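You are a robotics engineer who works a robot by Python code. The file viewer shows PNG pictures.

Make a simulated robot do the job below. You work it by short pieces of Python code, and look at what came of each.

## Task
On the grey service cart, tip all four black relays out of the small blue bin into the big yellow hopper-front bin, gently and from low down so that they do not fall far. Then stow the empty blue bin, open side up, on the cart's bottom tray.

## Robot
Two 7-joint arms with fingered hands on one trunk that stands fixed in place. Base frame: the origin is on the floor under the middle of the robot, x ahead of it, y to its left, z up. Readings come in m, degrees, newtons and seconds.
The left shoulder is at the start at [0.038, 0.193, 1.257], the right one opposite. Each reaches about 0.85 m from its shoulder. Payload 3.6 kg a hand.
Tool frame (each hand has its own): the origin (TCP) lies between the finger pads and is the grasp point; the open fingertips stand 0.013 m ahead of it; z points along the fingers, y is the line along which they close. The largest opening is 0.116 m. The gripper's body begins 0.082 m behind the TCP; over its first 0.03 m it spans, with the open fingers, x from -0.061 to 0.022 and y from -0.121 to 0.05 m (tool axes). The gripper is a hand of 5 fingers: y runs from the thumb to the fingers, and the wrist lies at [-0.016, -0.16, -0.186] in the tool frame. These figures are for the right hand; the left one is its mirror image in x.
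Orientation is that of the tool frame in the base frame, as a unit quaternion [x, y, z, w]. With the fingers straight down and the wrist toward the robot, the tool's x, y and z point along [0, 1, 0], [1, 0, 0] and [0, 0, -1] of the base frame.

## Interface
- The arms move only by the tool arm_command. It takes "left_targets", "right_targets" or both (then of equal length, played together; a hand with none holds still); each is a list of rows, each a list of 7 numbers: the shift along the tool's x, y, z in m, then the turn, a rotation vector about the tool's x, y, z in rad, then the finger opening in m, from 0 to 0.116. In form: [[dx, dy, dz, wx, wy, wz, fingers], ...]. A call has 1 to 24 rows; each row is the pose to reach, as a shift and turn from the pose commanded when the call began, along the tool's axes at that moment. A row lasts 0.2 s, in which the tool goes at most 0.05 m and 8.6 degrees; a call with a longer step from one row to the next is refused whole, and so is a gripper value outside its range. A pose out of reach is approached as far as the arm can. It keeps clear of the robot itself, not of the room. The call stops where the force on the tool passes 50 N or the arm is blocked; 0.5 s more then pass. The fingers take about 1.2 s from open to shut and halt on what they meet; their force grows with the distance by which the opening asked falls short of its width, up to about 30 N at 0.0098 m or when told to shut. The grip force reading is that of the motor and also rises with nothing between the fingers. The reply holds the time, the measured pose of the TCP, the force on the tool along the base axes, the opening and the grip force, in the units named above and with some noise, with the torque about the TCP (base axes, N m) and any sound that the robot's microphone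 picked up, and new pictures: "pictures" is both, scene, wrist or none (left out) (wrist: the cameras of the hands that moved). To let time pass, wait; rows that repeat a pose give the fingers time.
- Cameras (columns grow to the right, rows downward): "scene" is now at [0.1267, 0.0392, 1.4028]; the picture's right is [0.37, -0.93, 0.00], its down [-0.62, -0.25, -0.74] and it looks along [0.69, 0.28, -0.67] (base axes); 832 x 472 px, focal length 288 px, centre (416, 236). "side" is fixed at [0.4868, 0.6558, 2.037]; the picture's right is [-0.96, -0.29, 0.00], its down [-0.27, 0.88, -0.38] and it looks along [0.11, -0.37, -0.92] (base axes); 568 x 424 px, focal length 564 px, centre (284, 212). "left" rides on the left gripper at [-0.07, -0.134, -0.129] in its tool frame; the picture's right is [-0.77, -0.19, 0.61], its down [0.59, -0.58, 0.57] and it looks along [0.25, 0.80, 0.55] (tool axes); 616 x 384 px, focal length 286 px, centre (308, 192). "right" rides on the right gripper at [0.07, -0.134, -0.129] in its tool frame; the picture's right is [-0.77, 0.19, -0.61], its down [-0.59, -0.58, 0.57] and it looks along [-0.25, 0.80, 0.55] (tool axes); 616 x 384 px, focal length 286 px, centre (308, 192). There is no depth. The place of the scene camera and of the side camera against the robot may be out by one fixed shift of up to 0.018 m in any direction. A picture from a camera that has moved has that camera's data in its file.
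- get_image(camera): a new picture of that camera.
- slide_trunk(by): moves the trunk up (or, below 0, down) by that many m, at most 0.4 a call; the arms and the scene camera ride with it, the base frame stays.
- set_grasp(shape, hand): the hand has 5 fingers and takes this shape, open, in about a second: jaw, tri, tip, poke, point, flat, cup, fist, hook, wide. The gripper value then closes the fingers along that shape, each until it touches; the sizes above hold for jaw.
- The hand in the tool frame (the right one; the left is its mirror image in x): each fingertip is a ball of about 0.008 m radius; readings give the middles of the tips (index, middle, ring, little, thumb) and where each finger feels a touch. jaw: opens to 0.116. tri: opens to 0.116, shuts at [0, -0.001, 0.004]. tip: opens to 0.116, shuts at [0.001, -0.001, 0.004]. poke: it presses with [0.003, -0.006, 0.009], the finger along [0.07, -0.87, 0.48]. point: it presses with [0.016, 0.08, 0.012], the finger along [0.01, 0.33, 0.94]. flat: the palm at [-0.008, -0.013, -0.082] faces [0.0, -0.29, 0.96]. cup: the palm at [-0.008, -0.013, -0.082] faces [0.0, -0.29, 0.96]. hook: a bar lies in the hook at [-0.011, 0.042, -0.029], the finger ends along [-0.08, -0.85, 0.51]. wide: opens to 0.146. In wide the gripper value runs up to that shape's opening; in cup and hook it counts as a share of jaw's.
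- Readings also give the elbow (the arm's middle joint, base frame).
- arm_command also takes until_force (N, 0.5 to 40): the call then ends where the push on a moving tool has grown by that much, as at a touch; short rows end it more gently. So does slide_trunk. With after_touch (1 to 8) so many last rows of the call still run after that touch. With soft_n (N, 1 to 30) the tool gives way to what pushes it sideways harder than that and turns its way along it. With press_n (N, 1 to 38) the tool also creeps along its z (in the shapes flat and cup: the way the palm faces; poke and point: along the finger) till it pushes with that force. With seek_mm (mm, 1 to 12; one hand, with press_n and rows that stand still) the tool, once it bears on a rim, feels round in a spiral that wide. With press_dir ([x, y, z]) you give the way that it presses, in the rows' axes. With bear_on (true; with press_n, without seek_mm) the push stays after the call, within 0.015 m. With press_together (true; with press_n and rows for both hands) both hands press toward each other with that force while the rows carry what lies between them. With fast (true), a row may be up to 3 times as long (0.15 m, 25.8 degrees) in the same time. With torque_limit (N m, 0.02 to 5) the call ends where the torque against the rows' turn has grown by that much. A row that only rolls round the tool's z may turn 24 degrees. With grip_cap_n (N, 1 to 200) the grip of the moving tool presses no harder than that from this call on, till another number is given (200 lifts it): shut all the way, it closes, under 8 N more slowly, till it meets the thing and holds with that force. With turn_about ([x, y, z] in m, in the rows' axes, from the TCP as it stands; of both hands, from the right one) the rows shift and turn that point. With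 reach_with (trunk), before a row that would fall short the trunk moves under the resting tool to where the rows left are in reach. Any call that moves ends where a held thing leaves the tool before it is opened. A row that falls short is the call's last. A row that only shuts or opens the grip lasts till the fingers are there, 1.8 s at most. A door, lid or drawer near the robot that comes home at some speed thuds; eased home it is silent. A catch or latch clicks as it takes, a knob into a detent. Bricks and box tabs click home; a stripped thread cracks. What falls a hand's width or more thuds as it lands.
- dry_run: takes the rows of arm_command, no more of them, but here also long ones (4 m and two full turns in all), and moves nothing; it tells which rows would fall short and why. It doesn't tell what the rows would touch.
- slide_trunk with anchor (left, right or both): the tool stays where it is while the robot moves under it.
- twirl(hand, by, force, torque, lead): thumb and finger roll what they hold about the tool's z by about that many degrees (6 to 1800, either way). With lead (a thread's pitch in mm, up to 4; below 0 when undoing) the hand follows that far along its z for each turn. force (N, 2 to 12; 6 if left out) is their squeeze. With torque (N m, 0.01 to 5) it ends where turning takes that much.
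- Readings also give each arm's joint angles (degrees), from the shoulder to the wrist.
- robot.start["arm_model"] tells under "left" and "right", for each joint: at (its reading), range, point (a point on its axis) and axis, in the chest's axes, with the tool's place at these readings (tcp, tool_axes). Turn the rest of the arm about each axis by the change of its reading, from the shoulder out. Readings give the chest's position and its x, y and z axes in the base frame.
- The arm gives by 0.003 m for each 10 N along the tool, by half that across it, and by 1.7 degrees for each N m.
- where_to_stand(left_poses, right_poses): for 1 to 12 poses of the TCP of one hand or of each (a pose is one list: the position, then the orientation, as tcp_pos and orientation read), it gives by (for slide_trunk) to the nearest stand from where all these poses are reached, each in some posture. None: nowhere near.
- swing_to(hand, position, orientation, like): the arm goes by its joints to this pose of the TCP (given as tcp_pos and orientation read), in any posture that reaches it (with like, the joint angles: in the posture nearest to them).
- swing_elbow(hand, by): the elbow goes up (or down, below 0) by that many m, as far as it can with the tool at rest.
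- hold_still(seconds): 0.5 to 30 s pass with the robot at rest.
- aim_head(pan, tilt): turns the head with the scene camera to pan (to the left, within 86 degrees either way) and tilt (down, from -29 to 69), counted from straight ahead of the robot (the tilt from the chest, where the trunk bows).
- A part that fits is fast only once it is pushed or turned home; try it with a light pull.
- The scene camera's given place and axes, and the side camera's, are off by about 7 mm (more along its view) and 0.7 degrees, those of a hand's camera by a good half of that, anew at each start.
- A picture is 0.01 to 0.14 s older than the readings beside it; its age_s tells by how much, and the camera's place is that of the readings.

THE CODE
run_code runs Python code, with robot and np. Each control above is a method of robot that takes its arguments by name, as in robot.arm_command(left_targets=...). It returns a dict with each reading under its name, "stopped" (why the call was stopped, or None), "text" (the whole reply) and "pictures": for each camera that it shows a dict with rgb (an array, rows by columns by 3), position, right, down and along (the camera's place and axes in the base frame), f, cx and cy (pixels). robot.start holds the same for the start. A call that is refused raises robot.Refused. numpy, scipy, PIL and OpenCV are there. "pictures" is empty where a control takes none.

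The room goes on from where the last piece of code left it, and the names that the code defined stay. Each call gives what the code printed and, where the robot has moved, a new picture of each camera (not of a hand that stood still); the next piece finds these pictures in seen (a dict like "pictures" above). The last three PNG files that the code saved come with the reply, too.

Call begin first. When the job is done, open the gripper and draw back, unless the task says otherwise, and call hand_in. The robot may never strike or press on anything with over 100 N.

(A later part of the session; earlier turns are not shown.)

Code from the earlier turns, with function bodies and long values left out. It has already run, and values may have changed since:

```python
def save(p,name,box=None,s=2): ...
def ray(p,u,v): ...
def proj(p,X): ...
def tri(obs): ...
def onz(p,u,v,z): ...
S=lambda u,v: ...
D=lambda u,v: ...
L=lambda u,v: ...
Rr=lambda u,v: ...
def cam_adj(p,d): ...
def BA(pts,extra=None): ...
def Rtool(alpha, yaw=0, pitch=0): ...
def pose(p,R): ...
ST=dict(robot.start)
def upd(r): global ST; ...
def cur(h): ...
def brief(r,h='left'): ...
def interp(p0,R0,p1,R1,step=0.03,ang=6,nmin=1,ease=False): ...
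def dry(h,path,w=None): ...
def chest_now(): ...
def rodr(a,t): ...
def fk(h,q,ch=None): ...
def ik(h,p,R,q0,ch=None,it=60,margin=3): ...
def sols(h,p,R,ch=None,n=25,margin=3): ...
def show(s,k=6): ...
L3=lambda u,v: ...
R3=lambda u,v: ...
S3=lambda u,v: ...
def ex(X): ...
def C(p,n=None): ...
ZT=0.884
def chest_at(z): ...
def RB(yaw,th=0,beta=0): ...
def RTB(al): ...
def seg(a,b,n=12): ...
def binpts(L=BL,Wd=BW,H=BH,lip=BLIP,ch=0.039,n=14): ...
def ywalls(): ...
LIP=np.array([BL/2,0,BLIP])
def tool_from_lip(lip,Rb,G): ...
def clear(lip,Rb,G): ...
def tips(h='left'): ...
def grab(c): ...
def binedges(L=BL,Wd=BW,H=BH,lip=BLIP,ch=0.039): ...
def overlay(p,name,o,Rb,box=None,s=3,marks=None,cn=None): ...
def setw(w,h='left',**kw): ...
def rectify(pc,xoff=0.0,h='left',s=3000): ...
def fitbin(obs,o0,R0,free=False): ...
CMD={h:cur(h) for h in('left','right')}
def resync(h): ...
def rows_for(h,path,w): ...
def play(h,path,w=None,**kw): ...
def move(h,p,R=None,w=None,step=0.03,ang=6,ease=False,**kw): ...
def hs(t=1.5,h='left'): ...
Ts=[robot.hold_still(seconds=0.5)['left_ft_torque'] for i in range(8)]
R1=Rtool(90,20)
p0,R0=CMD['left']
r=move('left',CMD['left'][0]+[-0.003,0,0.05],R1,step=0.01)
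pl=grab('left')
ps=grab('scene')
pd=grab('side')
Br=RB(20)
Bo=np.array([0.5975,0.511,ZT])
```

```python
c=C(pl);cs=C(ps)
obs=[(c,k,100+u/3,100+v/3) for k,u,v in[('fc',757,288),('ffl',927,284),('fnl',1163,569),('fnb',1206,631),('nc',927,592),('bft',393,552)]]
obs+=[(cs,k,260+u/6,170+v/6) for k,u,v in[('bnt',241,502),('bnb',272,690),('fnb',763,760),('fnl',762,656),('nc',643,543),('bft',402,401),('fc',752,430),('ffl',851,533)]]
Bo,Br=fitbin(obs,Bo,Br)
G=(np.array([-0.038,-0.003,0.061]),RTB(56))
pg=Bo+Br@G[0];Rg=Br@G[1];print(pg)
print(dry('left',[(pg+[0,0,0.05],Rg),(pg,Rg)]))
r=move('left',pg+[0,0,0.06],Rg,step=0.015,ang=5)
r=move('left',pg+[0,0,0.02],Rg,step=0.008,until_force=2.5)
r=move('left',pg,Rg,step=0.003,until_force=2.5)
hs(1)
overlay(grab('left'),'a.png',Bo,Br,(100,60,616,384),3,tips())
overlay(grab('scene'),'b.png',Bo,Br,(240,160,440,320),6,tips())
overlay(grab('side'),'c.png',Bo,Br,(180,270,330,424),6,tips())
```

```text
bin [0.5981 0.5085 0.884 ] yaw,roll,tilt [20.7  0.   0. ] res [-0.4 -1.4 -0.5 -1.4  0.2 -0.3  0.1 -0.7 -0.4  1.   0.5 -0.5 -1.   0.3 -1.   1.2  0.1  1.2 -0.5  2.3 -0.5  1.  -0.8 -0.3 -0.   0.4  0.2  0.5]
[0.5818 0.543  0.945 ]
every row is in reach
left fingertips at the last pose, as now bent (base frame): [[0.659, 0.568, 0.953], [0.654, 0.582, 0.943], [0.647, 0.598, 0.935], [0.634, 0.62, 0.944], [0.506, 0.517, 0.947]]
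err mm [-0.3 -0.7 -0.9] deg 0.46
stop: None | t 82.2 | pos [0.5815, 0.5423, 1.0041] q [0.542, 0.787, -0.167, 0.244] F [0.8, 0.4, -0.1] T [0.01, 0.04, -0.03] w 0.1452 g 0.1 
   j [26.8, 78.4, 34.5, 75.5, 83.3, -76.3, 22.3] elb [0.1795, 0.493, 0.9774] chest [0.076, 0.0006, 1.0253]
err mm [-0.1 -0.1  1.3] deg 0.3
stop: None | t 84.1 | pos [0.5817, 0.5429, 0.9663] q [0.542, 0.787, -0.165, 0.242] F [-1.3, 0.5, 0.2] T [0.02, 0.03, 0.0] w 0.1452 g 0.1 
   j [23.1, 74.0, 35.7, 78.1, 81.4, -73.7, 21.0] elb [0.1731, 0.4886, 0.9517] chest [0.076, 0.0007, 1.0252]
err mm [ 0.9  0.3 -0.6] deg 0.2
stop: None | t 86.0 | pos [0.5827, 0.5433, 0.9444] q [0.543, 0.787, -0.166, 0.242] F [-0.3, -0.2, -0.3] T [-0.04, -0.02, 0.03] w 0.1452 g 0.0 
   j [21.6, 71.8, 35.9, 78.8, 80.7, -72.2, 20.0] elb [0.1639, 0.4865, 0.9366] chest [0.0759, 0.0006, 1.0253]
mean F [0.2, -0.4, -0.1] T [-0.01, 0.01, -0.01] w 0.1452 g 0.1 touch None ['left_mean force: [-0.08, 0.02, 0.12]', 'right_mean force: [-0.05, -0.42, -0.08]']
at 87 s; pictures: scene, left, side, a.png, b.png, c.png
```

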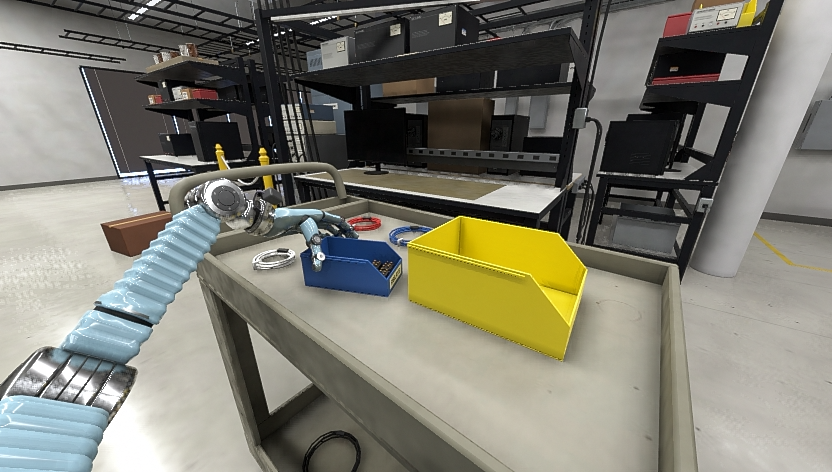

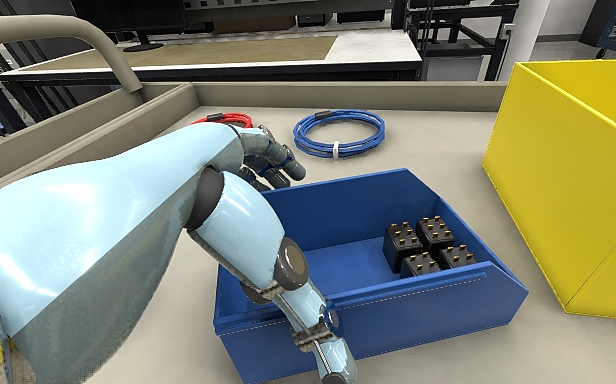

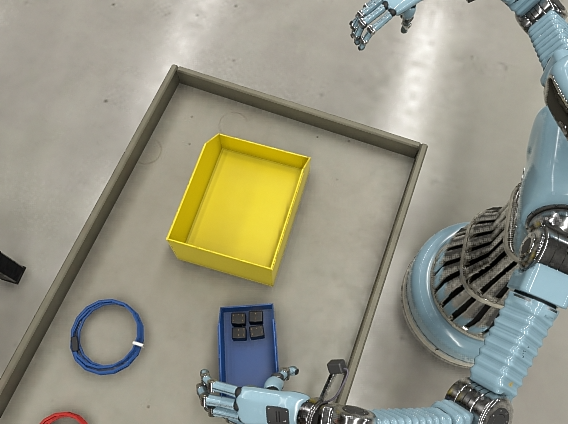

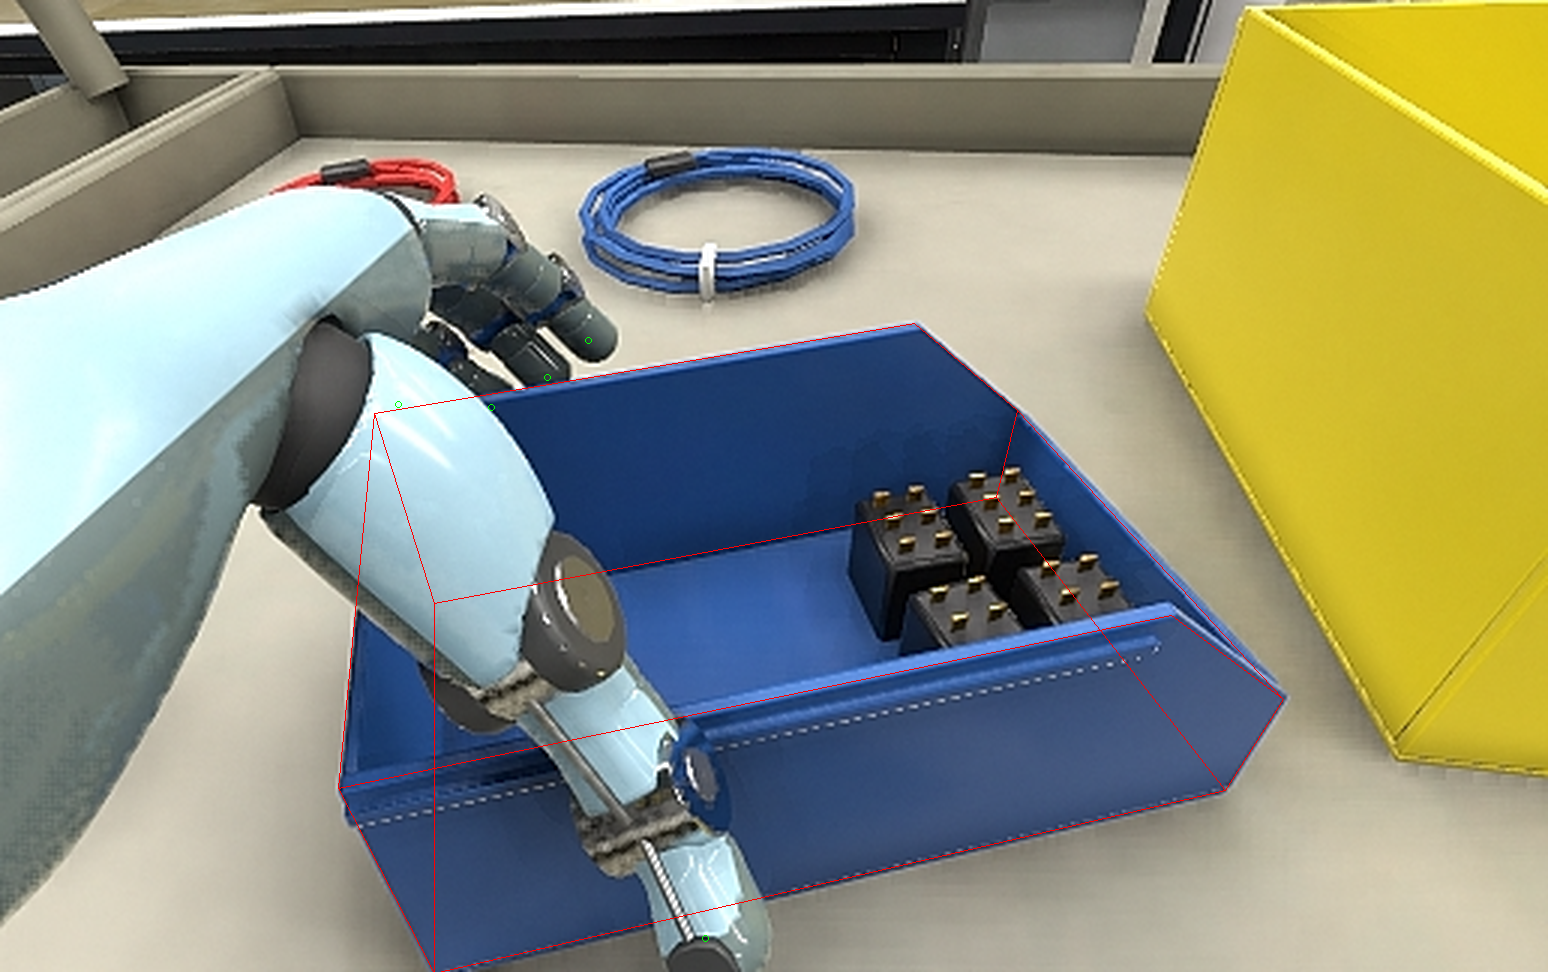

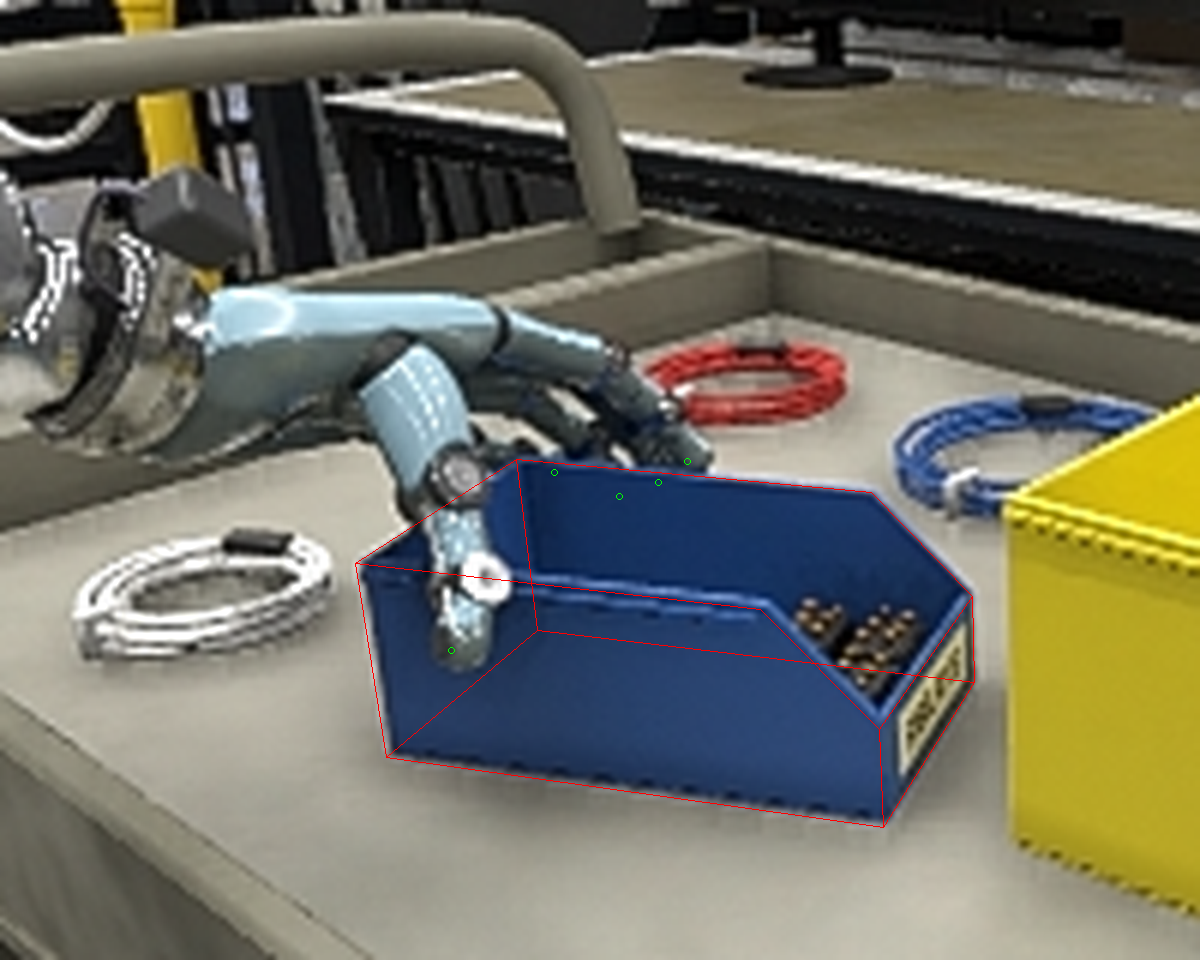

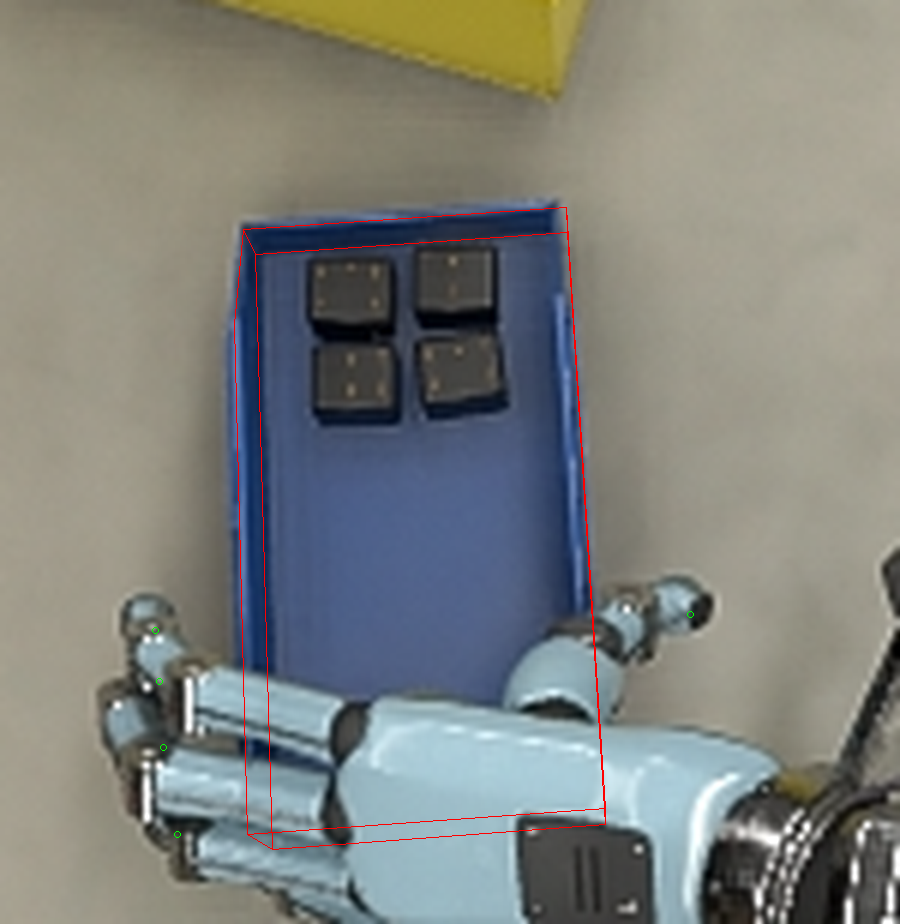

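```python
r=setw(0.122);print(r['left_width'],r.get('left_touch'))
r=setw(0.085,grip_cap_n=20);print(r['left_width'],r.get('left_touch'),r['left_gripper_force'],r['left_mean force'])
for i in range(3):hs(0.5)
pl0=grab('left');save(pl0,'a.png',(150,100,616,384),2)
p0,R0=CMD['left']
r=move('left',p0+[0,0,0.015],R0,step=0.004,ease=True)
for i in range(4):hs(0.5)
pl=grab('left');save(pl,'b.png',(150,100,616,384),2)
```

```text
0.1046 [[-0.0079, 0.0566, 0.0035], [0.0097, 0.058, 0.003], [0.0325, 0.0608, -0.0367], [0.042, 0.0607, -0.0228], [-0.0017, -0.0472, -0.0142]]
0.1014 [[-0.0078, 0.0541, 0.0036], [0.0103, 0.0549, 0.0039], [0.0301, 0.0586, -0.038], [0.0412, 0.0572, -0.0238], [0.0001, -0.0512, 0.0042]] 20.1 [0.92, 0.44, 1.43]
mean F [0.8, 0.0, 1.4] T [0.13, -0.18, 0.04] w 0.101 g 19.9 touch [[-0.0076, 0.0526, 0.0043], [0.0104, 0.0537, 0.0048], [0.0304, 0.0583, -0.0376], [0.041, 0.0581, -0.0236], [-0.0003, -0.0522, 0.0041]] ['left_mean force: [0.77, 0.39, 1.11]', 'right_mean force: [0.41, 0.19, -0.11]']
mean F [0.0, 0.1, 0.9] T [0.11, -0.2, -0.01] w 0.101 g 20.3 touch [[-0.008, 0.0528, 0.0044], [0.0101, 0.0543, 0.0031], [0.0308, 0.0582, -0.0383], [0.0423, 0.0575, -0.0228], [-0.001, -0.0518, 0.0035]] ['left_mean force: [0.68, 0.45, 1.26]', 'right_mean force: [-0.08, -0.14, 0.22]']
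mean F [1.2, -0.1, 1.0] T [0.13, -0.21, 0.0] w 0.101 g 20.2 touch [[-0.0086, 0.0533, 0.0046], [0.01, 0.0538, 0.004], [0.0308, 0.0587, -0.038], [0.0413, 0.0582, -0.0221], [-0.0008, -0.0518, 0.0039]] ['left_mean force: [0.6, -0.19, 1.19]', 'right_mean force: [0.04, 0.07, 0.06]']
err mm [ 0.6 -0.2 -2. ] deg 0.48
stop: None | t 92.2 | pos [0.5828, 0.5429, 0.9578] q [0.544, 0.787, -0.167, 0.237] F [0.5, -0.1, -1.8] T [0.2, 0.03, 0.01] w 0.1009 g 19.8 
   j [23.0, 73.6, 35.5, 77.8, 81.4, -73.6, 20.0] elb [0.1729, 0.4899, 0.9511] chest [0.076, 0.0008, 1.0252]
   touch [[-0.0079, 0.0521, 0.0041], [0.0104, 0.0545, 0.0036], [0.0299, 0.0583, -0.0388], [0.0406, 0.0572, -0.0241], [-0.0011, -0.0516, 0.0034]]
mean F [0.9, 0.2, -2.5] T [0.16, 0.06, 0.0] w 0.1009 g 19.8 touch [[-0.0076, 0.0528, 0.0048], [0.0096, 0.0536, 0.0047], [0.03, 0.0581, -0.0387], [0.0416, 0.057, -0.0246], [-0.0015, -0.0519, 0.0042]] ['left_mean force: [0.3, -0.05, -2.4]', 'right_mean force: [-0.14, -0.04, 0.18]']
mean F [0.4, 0.3, -2.6] T [0.14, 0.02, -0.01] w 0.1009 g 19.9 touch [[-0.0084, 0.053, 0.0051], [0.0101, 0.0545, 0.0034], [0.0307, 0.0584, -0.0381], [0.041, 0.0575, -0.0243], [-0.001, -0.052, 0.0043]] ['left_mean force: [0.16, 0.14, -2.47]', 'right_mean force: [-0.1, 0.28, 0.04]']
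mean F [-0.2, 0.1, -2.6] T [0.15, 0.07, 0.01] w 0.1009 g 19.8 touch [[-0.008, 0.0533, 0.005], [0.0103, 0.0544, 0.0043], [0.0301, 0.0575, -0.0391], [0.0406, 0.0569, -0.0244], [-0.0011, -0.0519, 0.0045]] ['left_mean force: [0.17, 0.05, -2.23]', 'right_mean force: [0.39, 0.46, 0.02]']
mean F [-0.2, -1.0, -2.6] T [0.15, 0.01, 0.01] w 0.101 g 20.0 touch [[-0.0078, 0.0528, 0.005], [0.0104, 0.0536, 0.0044], [0.0294, 0.0563, -0.0383], [0.0416, 0.0569, -0.0233], [-0.0008, -0.052, 0.0037]] ['left_mean force: [0.11, -0.04, -2.29]', 'right_mean force: [-0.21, -0.15, -0.13]']
at 94 s; pictures: scene, left, side, a.png, b.png
```

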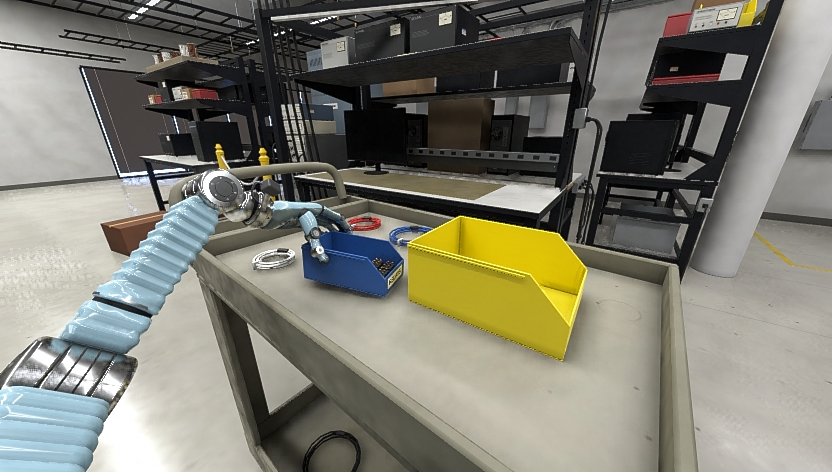

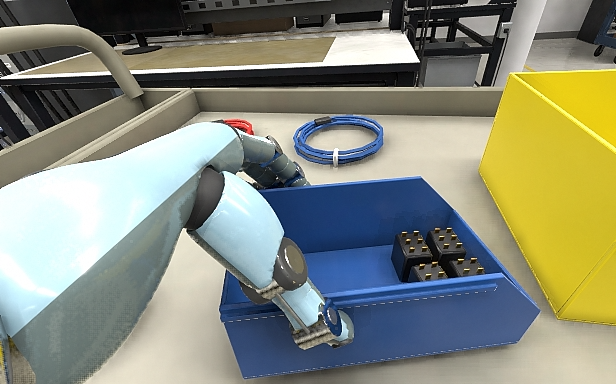

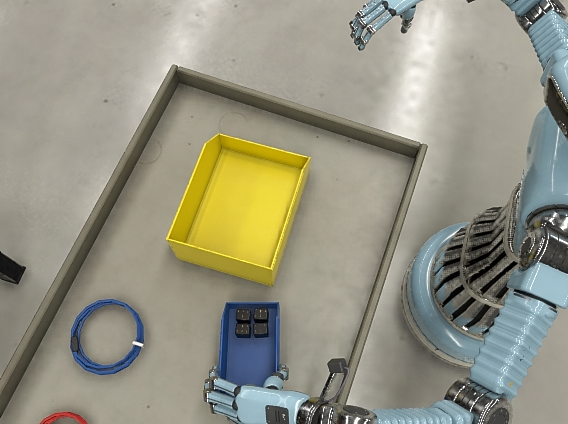

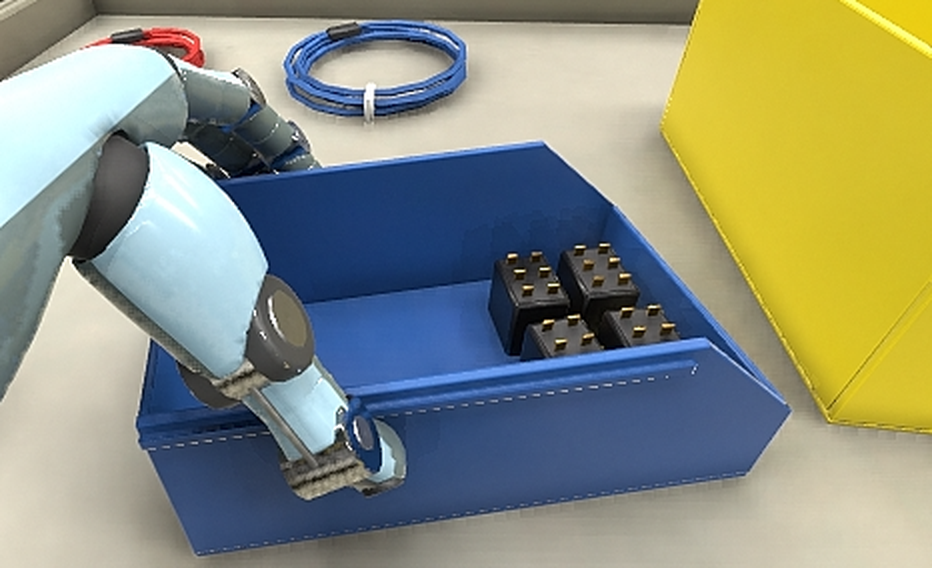

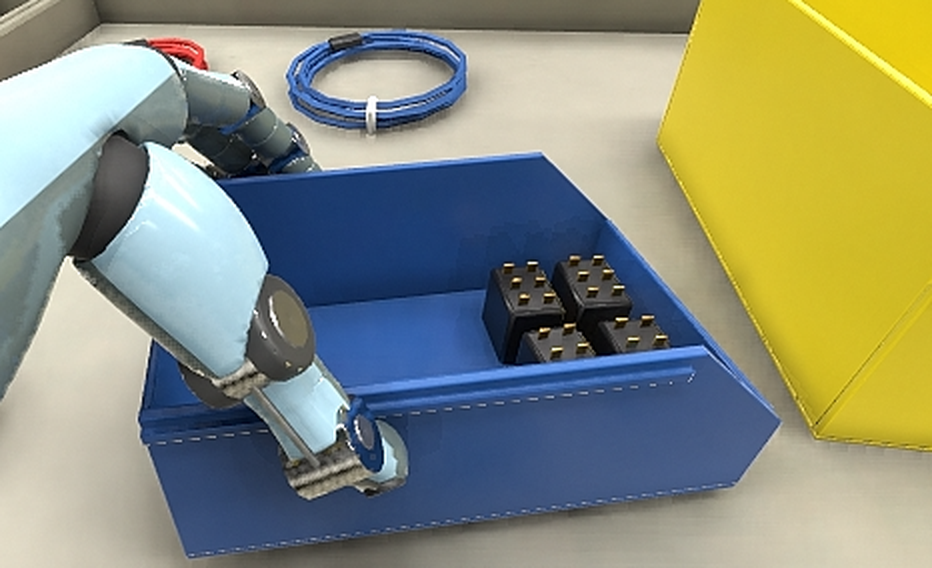

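```python
c=C(pl)
obs=[(c,k,150+u/2,100+v/2) for k,u,v in[('fc',541,152),('ffl',608,217),('fnl',781,422),('fnb',738,486),('nc',709,353),('bnt',140,421),('bnb',188,558)]]
o,Rb=fitbin(obs,Bo+[0,0,.015],Br,True)
p,R=cur('left');G=(Rb.T@(p-o),Rb.T@R);print(G)
p0,R0=CMD['left']
r=move('left',[0.58,0.52,1.10],R0,step=0.02,ease=True)
r=upd(robot.slide_trunk(by=0.08,anchor='left'));brief(r);brief(r,'right');resync('left');resync('right')
def binnow():
    p,R=cur('left');Rb=R@G[1].T;return p-Rb@G[0],Rb
hs(2)
pl=grab('left');overlay(pl,'a.png',*binnow(),(150,100,616,384),3)
```

```text
bin [0.5937 0.5048 0.8936] yaw,roll,tilt [16.5 -2.   3.1] res [-0.3 -0.  -0.8  0.   1.   0.3 -0.2 -0.5 -0.2  0.6 -0.1 -0.4  0.4 -0. ]
(array([-0.043 , -0.0018,  0.0618]), array([[-0.7988, -0.072 ,  0.5972],
       [-0.0412,  0.997 ,  0.0651],
       [-0.6001,  0.0274, -0.7994]]))
err mm [-0.3 -0.9  0.3] deg 0.26
stop: None | t 96.9 | pos [0.5797, 0.5191, 1.1003] q [0.545, 0.786, -0.168, 0.239] F [0.0, -0.8, -3.0] T [0.17, 0.06, -0.01] w 0.101 g 20.0 
   j [42.1, 89.4, 23.3, 70.3, 87.7, -81.8, 27.0] elb [0.1933, 0.4936, 1.0481] chest [0.0761, 0.0008, 1.0252]
   touch [[-0.0083, 0.0537, 0.0048], [0.0102, 0.0535, 0.0039], [0.0296, 0.0574, -0.0389], [0.041, 0.0581, -0.0242], [-0.0013, -0.0516, 0.004]]
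stop: None | t 98.8 | pos [0.5801, 0.5189, 1.1001] q [0.545, 0.786, -0.168, 0.239] F [0.2, 0.7, -1.9] T [0.17, 0.04, 0.01] w 0.101 g 20.1 
   j [31.4, 80.1, 22.4, 74.9, 83.6, -74.3, 25.8] elb [0.168, 0.488, 1.0778] chest [0.0496, 0.0003, 1.105]
stop: None | t 98.8 | pos [0.5218, -0.3002, 0.9995] q [0.382, 0.92, 0.082, 0.032] F [0.4, -0.3, -1.0] T [0.03, -0.02, 0.01] w 0.1157 g 0.0 
   j [22.5, 64.9, 21.1, 104.8, 98.5, -75.3, -25.9] elb [0.1586, -0.4729, 0.9883] chest [0.0496, 0.0003, 1.105]
mean F [0.4, 0.3, -2.6] T [0.17, 0.03, 0.03] w 0.1009 g 19.5 touch [[-0.0083, 0.0533, 0.0039], [0.0102, 0.0539, 0.0041], [0.0283, 0.0583, -0.0385], [0.0399, 0.0606, -0.0246], [-0.0004, -0.0521, 0.0043]] ['left_mean force: [-0.06, -0.25, -2.41]', 'right_mean force: [0.1, -0.11, -0.16]']
at 101 s; pictures: scene, right, left, side, a.png
```

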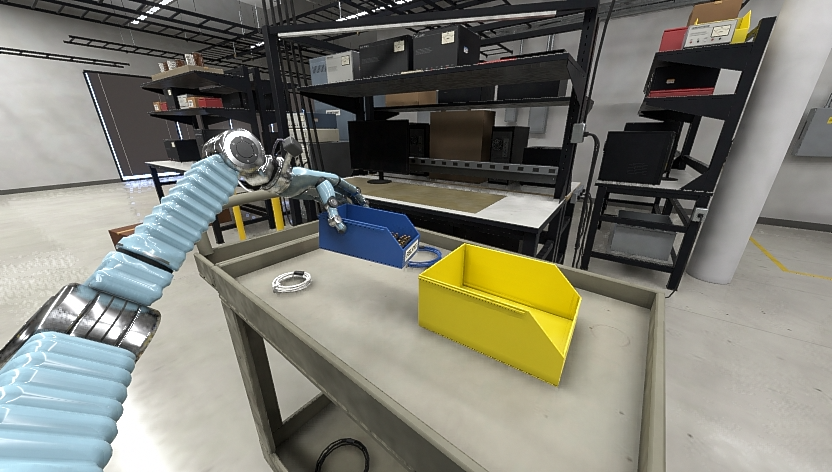

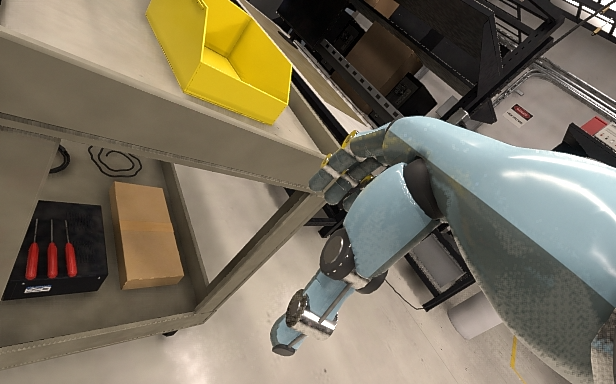

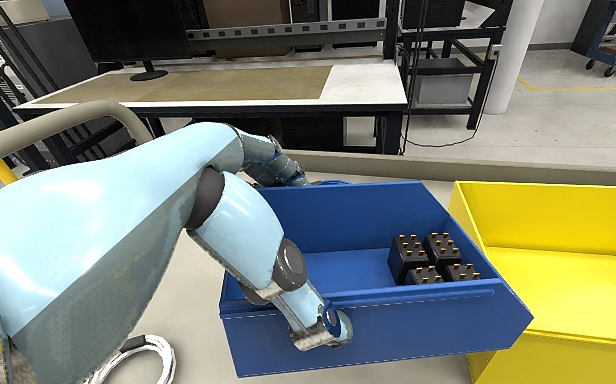

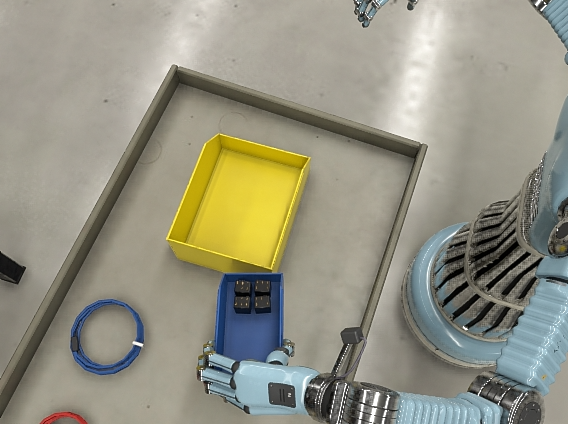

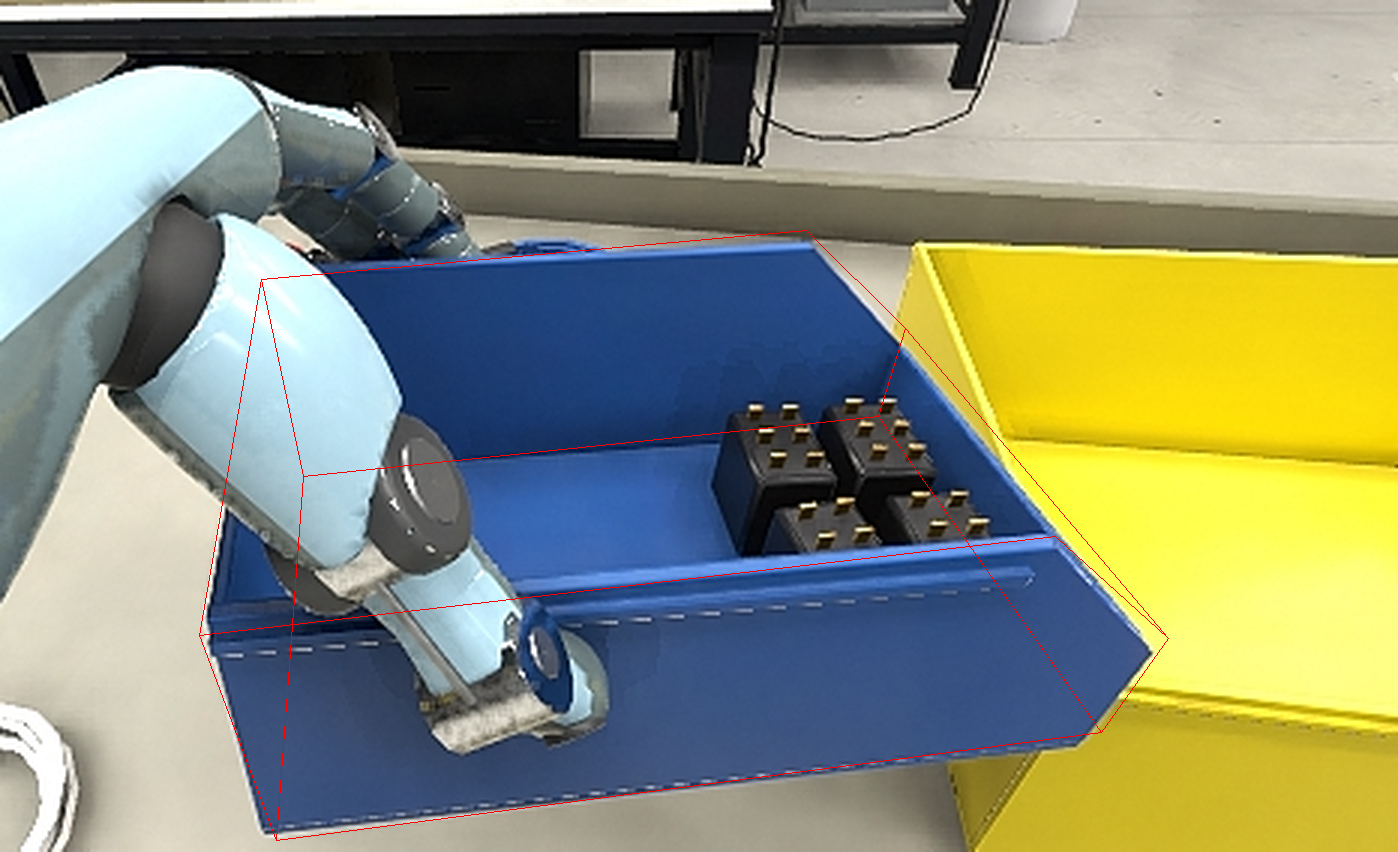

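```python
c=C(pl)
obs=[(c,k,150+u/3,100+v/3) for k,u,v in[('fc',812,243),('ffl',897,342),('fnl',1153,653),('fnb',1078,746),('nc',1053,535),('bnt',207,622),('bnb',264,833)]]
o,Rb=fitbin(obs,*binnow(),True)
p,R=cur('left');G=(Rb.T@(p-o),Rb.T@R);print(G)
sched=np.array([ # tilt, lip x,y,z, yaw, beta
[5,0.690,0.215,1.085,6,0],[20,0.700,0.205,1.04,2,0],[40,0.705,0.21,0.992,0,0],[60,0.707,0.228,0.955,0,1],[75,0.708,0.24,0.935,0,2],[90,0.708,0.25,0.922,0,3],
[105,0.708,0.255,0.920,-1,4],[120,0.708,0.258,0.922,-2,5],[130,0.708,0.26,0.928,-2,6],[140,0.708,0.26,0.945,-2,7]])
def pourpose(th,dl=(0,0,0)):
    v=[np.interp(th,sched[:,0],sched[:,i]) for i in range(1,6)]
    lip=np.array(v[:3])+dl;Rb=RB(v[3],th,v[4]);return lip,Rb
q=np.array(ST['left_joint angles'])
for th in [5,20,40,60,75,90,100,110,120,130,140]:
    lip,Rb=pourpose(th);p,R=tool_from_lip(lip,Rb,G);q,e,P=ik('left',p,R,q)
    print(th,np.round(p,3),np.round(q),round(e,4),'elb',np.round(P[3],2),'wr',np.round(P[5],3),np.round(clear(lip,Rb,G),3))
print(dry('left',[tool_from_lip(*pourpose(th),G) for th in [5,20,40,60,75,90,100,110,120,130,140]]))
```

```text
bin [0.5903 0.4851 1.0354] yaw,roll,tilt [16.7 -2.3  5.7] res [-2.  -0.4 -0.   0.2 -0.  -0.9  1.2 -1.1  0.2  3.   0.1 -1.4  0.   0.4]
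(array([-0.0439, -0.0022,  0.0607]), array([[-0.7674, -0.0689,  0.6375],
       [-0.0338,  0.9972,  0.0671],
       [-0.6403,  0.0299, -0.7676]]))
5 [0.674 0.35  1.121] [ 58.  71.  -5.  80.  78. -70.  36.] 0.0 elb [0.26 0.45 1.09] wr [0.491 0.44  1.259] [ 0.053  0.164  0.082 12.     1.081]
20 [0.693 0.327 1.11 ] [ 68.  69. -16.  79.  70. -73.  30.] 0.0001 elb [0.29 0.43 1.1 ] wr [0.518 0.39  1.271] [ 0.046  0.121  0.076 12.     1.081]
40 [0.703 0.301 1.099] [ 76.  66. -27.  84.  58. -78.  28.] 0.0002 elb [0.31 0.41 1.12] wr [0.53  0.311 1.274] [ 0.047  0.08   0.081 12.     1.081]
60 [0.707 0.277 1.087] [ 83.  62. -39.  89.  44. -85.  27.] 0.0 elb [0.33 0.39 1.13] wr [0.537 0.226 1.258] [0.046 0.052 0.073 0.    1.069]
75 [0.711 0.253 1.075] [ 87.  56. -49.  90.  34. -91.  25.] 0.0001 elb [0.35 0.36 1.13] wr [0.543 0.161 1.23 ] [0.043 0.04  0.058 0.    1.057]
90 [0.713 0.226 1.06 ] [ 90.  50. -59.  89.  25. -96.  22.] 0.0001 elb [0.37 0.32 1.13] wr [0.547 0.098 1.189] [0.041 0.035 0.043 0.    1.04 ]
100 [0.714 0.206 1.053] [ 92.  45. -65.  88.  20. -98.  19.] 0.0 elb [0.38 0.3  1.13] wr [0.546 0.061 1.16 ] [0.04  0.033 0.035 0.    1.026]
110 [0.713 0.186 1.042] [  93.   41.  -71.   86.   15. -100.   16.] 0.0 elb [0.39 0.28 1.12] wr [0.543 0.029 1.124] [0.039 0.033 0.027 1.    0.993]
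120 [0.712 0.168 1.03 ] [  93.   37.  -78.   85.   10. -102.   14.] 0.0 elb [0.4  0.25 1.11] wr [0.538 0.003 1.085] [0.038 0.033 0.017 1.    0.959]
130 [0.712 0.153 1.018] [  93.   33.  -84.   82.    6. -103.   10.] 0.0 elb [0.4  0.23 1.11] wr [ 0.535 -0.016  1.046] [0.038 0.039 0.016 1.    0.928]
140 [0.71  0.139 1.016] [  94.   30.  -89.   79.    4. -104.    6.] 0.0 elb [0.4  0.22 1.1 ] wr [ 0.53  -0.029  1.016] [0.038 0.05  0.019 1.    0.909]
every row is in reach
left fingertips at the last pose, as now bent (base frame): [[0.769, 0.141, 1.003], [0.771, 0.137, 1.02], [0.775, 0.131, 1.037], [0.779, 0.106, 1.048], [0.655, 0.151, 1.022]]
at 101 s; pictures: scene, side
```

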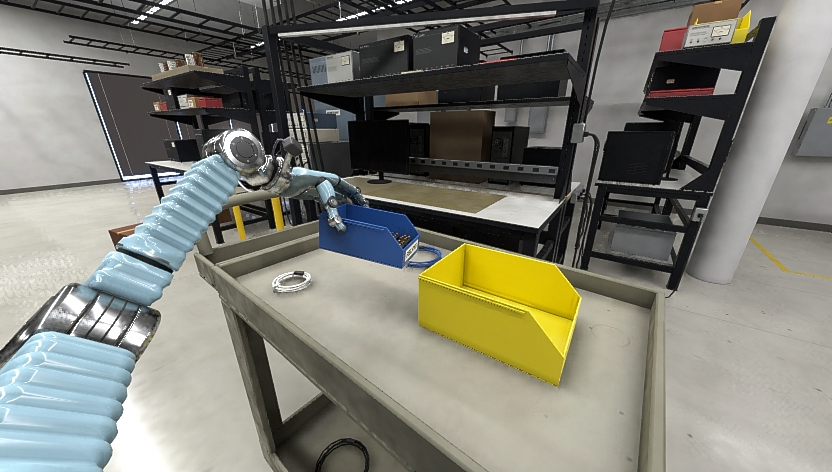

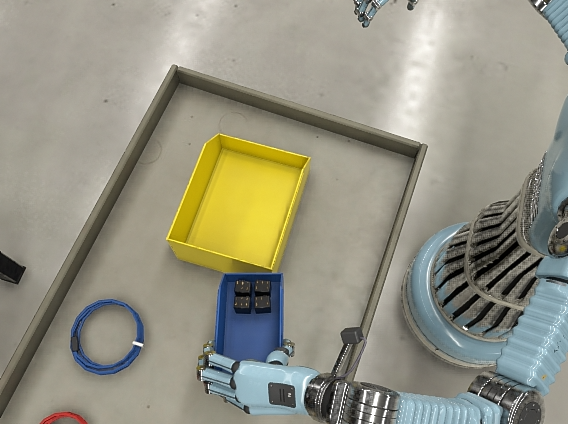

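```python
upd(robot.aim_head(pan=15,tilt=25))
DL=np.array([-0.005,0,0])
p,R=tool_from_lip(*pourpose(5,DL),G)
r=move('left',p,R,step=0.02,ang=4,ease=True)
def pour(t0,t1,d=3,**kw):
    n=int(np.ceil(abs(t1-t0)/d))
    r=play('left',[tool_from_lip(*pourpose(t,DL),G) for t in np.linspace(t0,t1,n+1)[1:]],**kw);brief(r);print(r.get('left_touch'),[l for l in r['text'].split('\n') if 'sound' in l or 'heard' in l]);return r
r=pour(5,60,3)
pl=grab('left');overlay(pl,'a.png',*binnow(),(150,100,616,384),3)
overlay(grab('right'),'b.png',*binnow(),(80,0,400,200),4,cn='right')
```

```text
err mm [-0.9  2.8 -0.7] deg 0.54
stop: None | t 105.5 | pos [0.6677, 0.3526, 1.12] q [0.616, 0.728, -0.177, 0.242] F [-0.5, 0.3, -2.3] T [0.16, 0.02, -0.02] w 0.1002 g 19.9 
   j [56.7, 69.8, -0.9, 81.4, 75.7, -72.5, 36.4] elb [0.2588, 0.4474, 1.0741] chest [0.0496, 0.0002, 1.1051]
   touch [[-0.0077, 0.0527, 0.004], [0.011, 0.0537, 0.0034], [0.0282, 0.057, -0.0404], [0.0421, 0.0569, -0.024], [-0.0013, -0.0522, 0.0037]]
stop: None | t 109.8 | pos [0.7034, 0.2777, 1.0869] q [0.691, 0.7, 0.145, -0.105] F [0.4, 0.5, -2.1] T [0.01, 0.04, 0.02] w 0.1003 g 20.3 
   j [80.2, 60.4, -35.0, 89.9, 41.8, -87.3, 25.0] elb [0.3337, 0.3853, 1.1183] chest [0.0497, 0.0002, 1.1051]
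[[-0.0075, 0.0532, 0.0037], [0.0104, 0.0526, 0.0043], [0.0274, 0.0567, -0.0407], [0.041, 0.0573, -0.0224], [-0.0008, -0.0517, 0.0037]] []
at 110 s; pictures: scene, left, side, a.png, b.png
```

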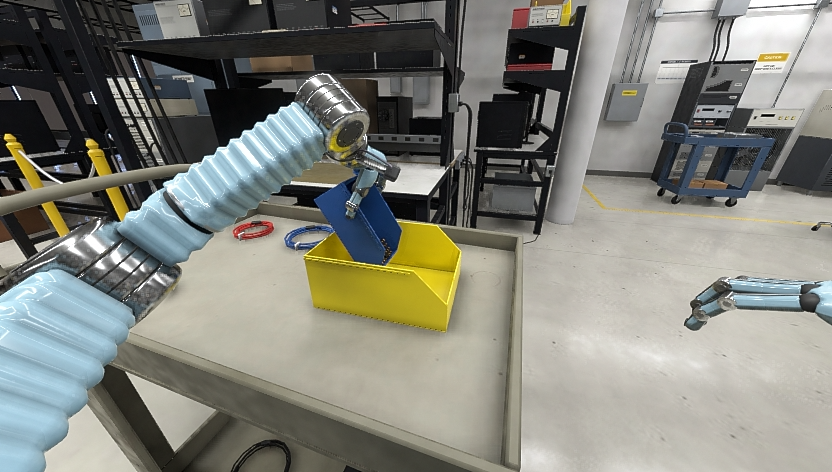

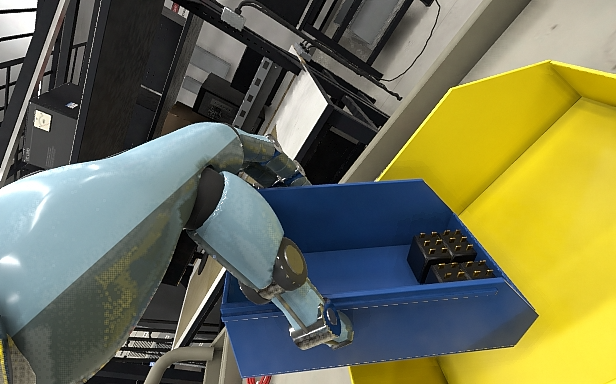

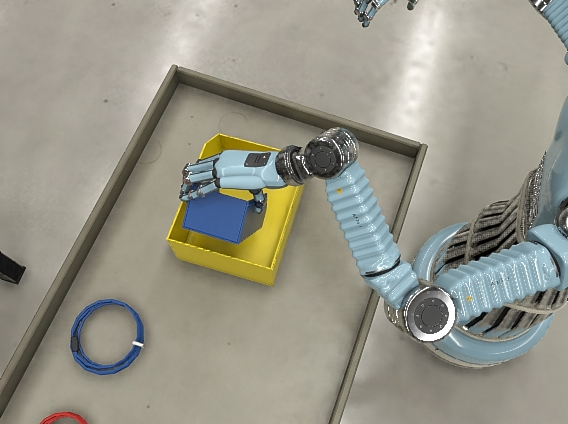

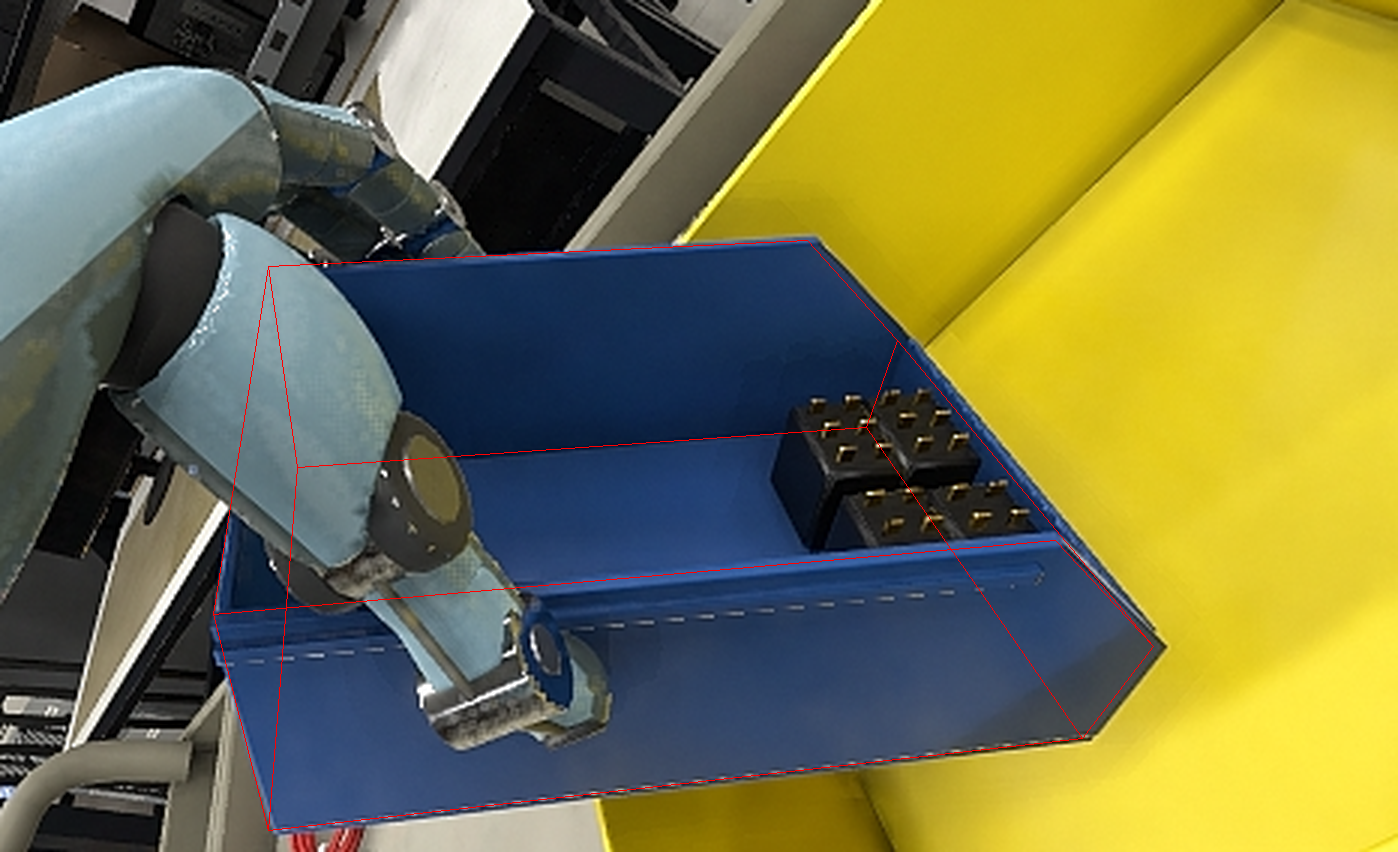

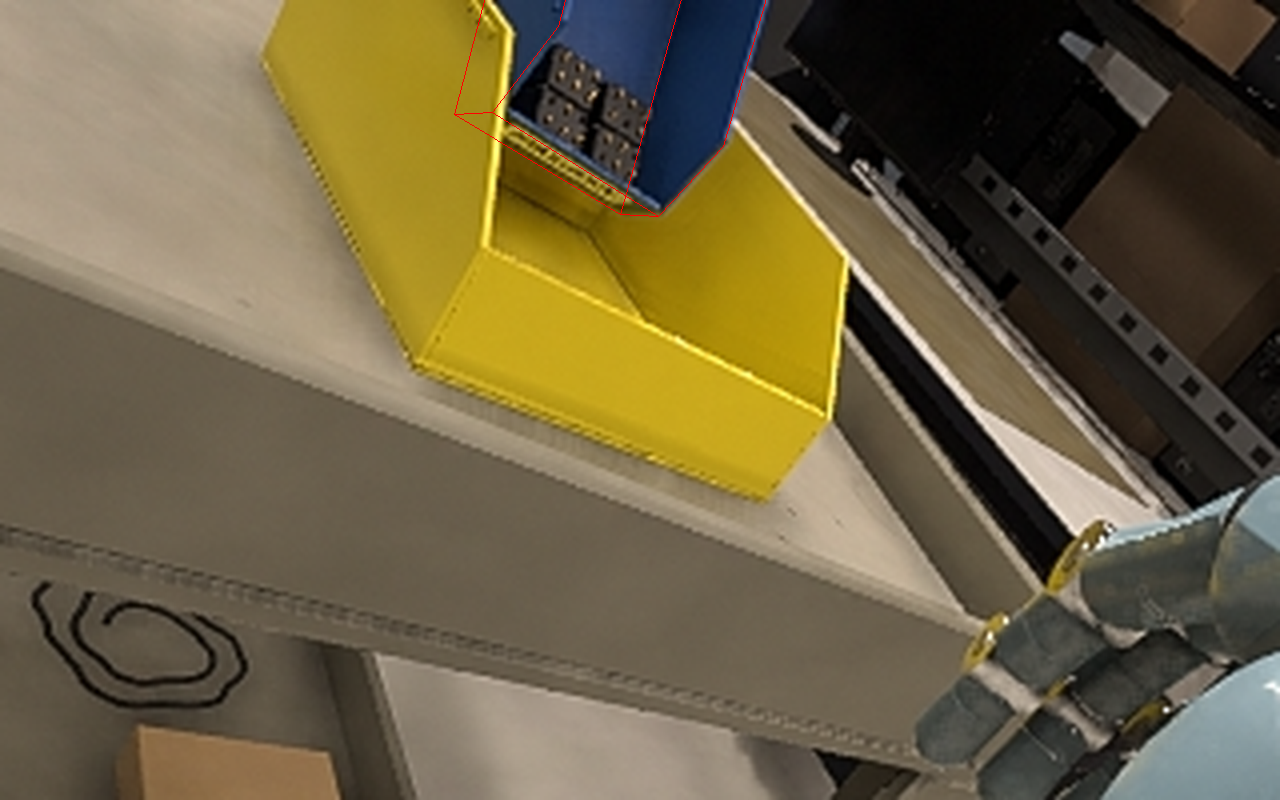

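```python
DL=np.array([-0.005,0,-0.005])
r=pour(60,102,2.5,until_force=4)
print(binnow()[0]+binnow()[1]@LIP)
def look():
    global pl
    pl=grab('left');overlay(pl,'a.png',*binnow(),(250,60,616,384),3)
    overlay(grab('right'),'b.png',None,None,(120,0,360,150),5,cn='right')
    overlay(grab('scene'),'c.png',None,None,(280,130,560,360),4)
look()
```

```text
stop: None | t 113.9 | pos [0.7091, 0.2022, 1.0455] q [0.623, 0.588, 0.373, -0.355] F [-0.1, -0.3, -2.7] T [-0.1, -0.02, -0.09] w 0.1004 g 20.1 
   j [89.8, 44.2, -63.2, 89.2, 16.6, -100.4, 17.4] elb [0.3838, 0.2925, 1.1122] chest [0.0514, -0.0002, 1.103]
[[-0.0085, 0.0544, 0.0043], [0.0105, 0.0529, 0.0041], [0.0297, 0.0591, -0.0381], [0.0402, 0.059, -0.0244], [-0.0009, -0.0514, 0.0042]] []
[0.7035 0.254  0.9151]
at 114 s; pictures: scene, left, side, a.png, b.png, c.png
```

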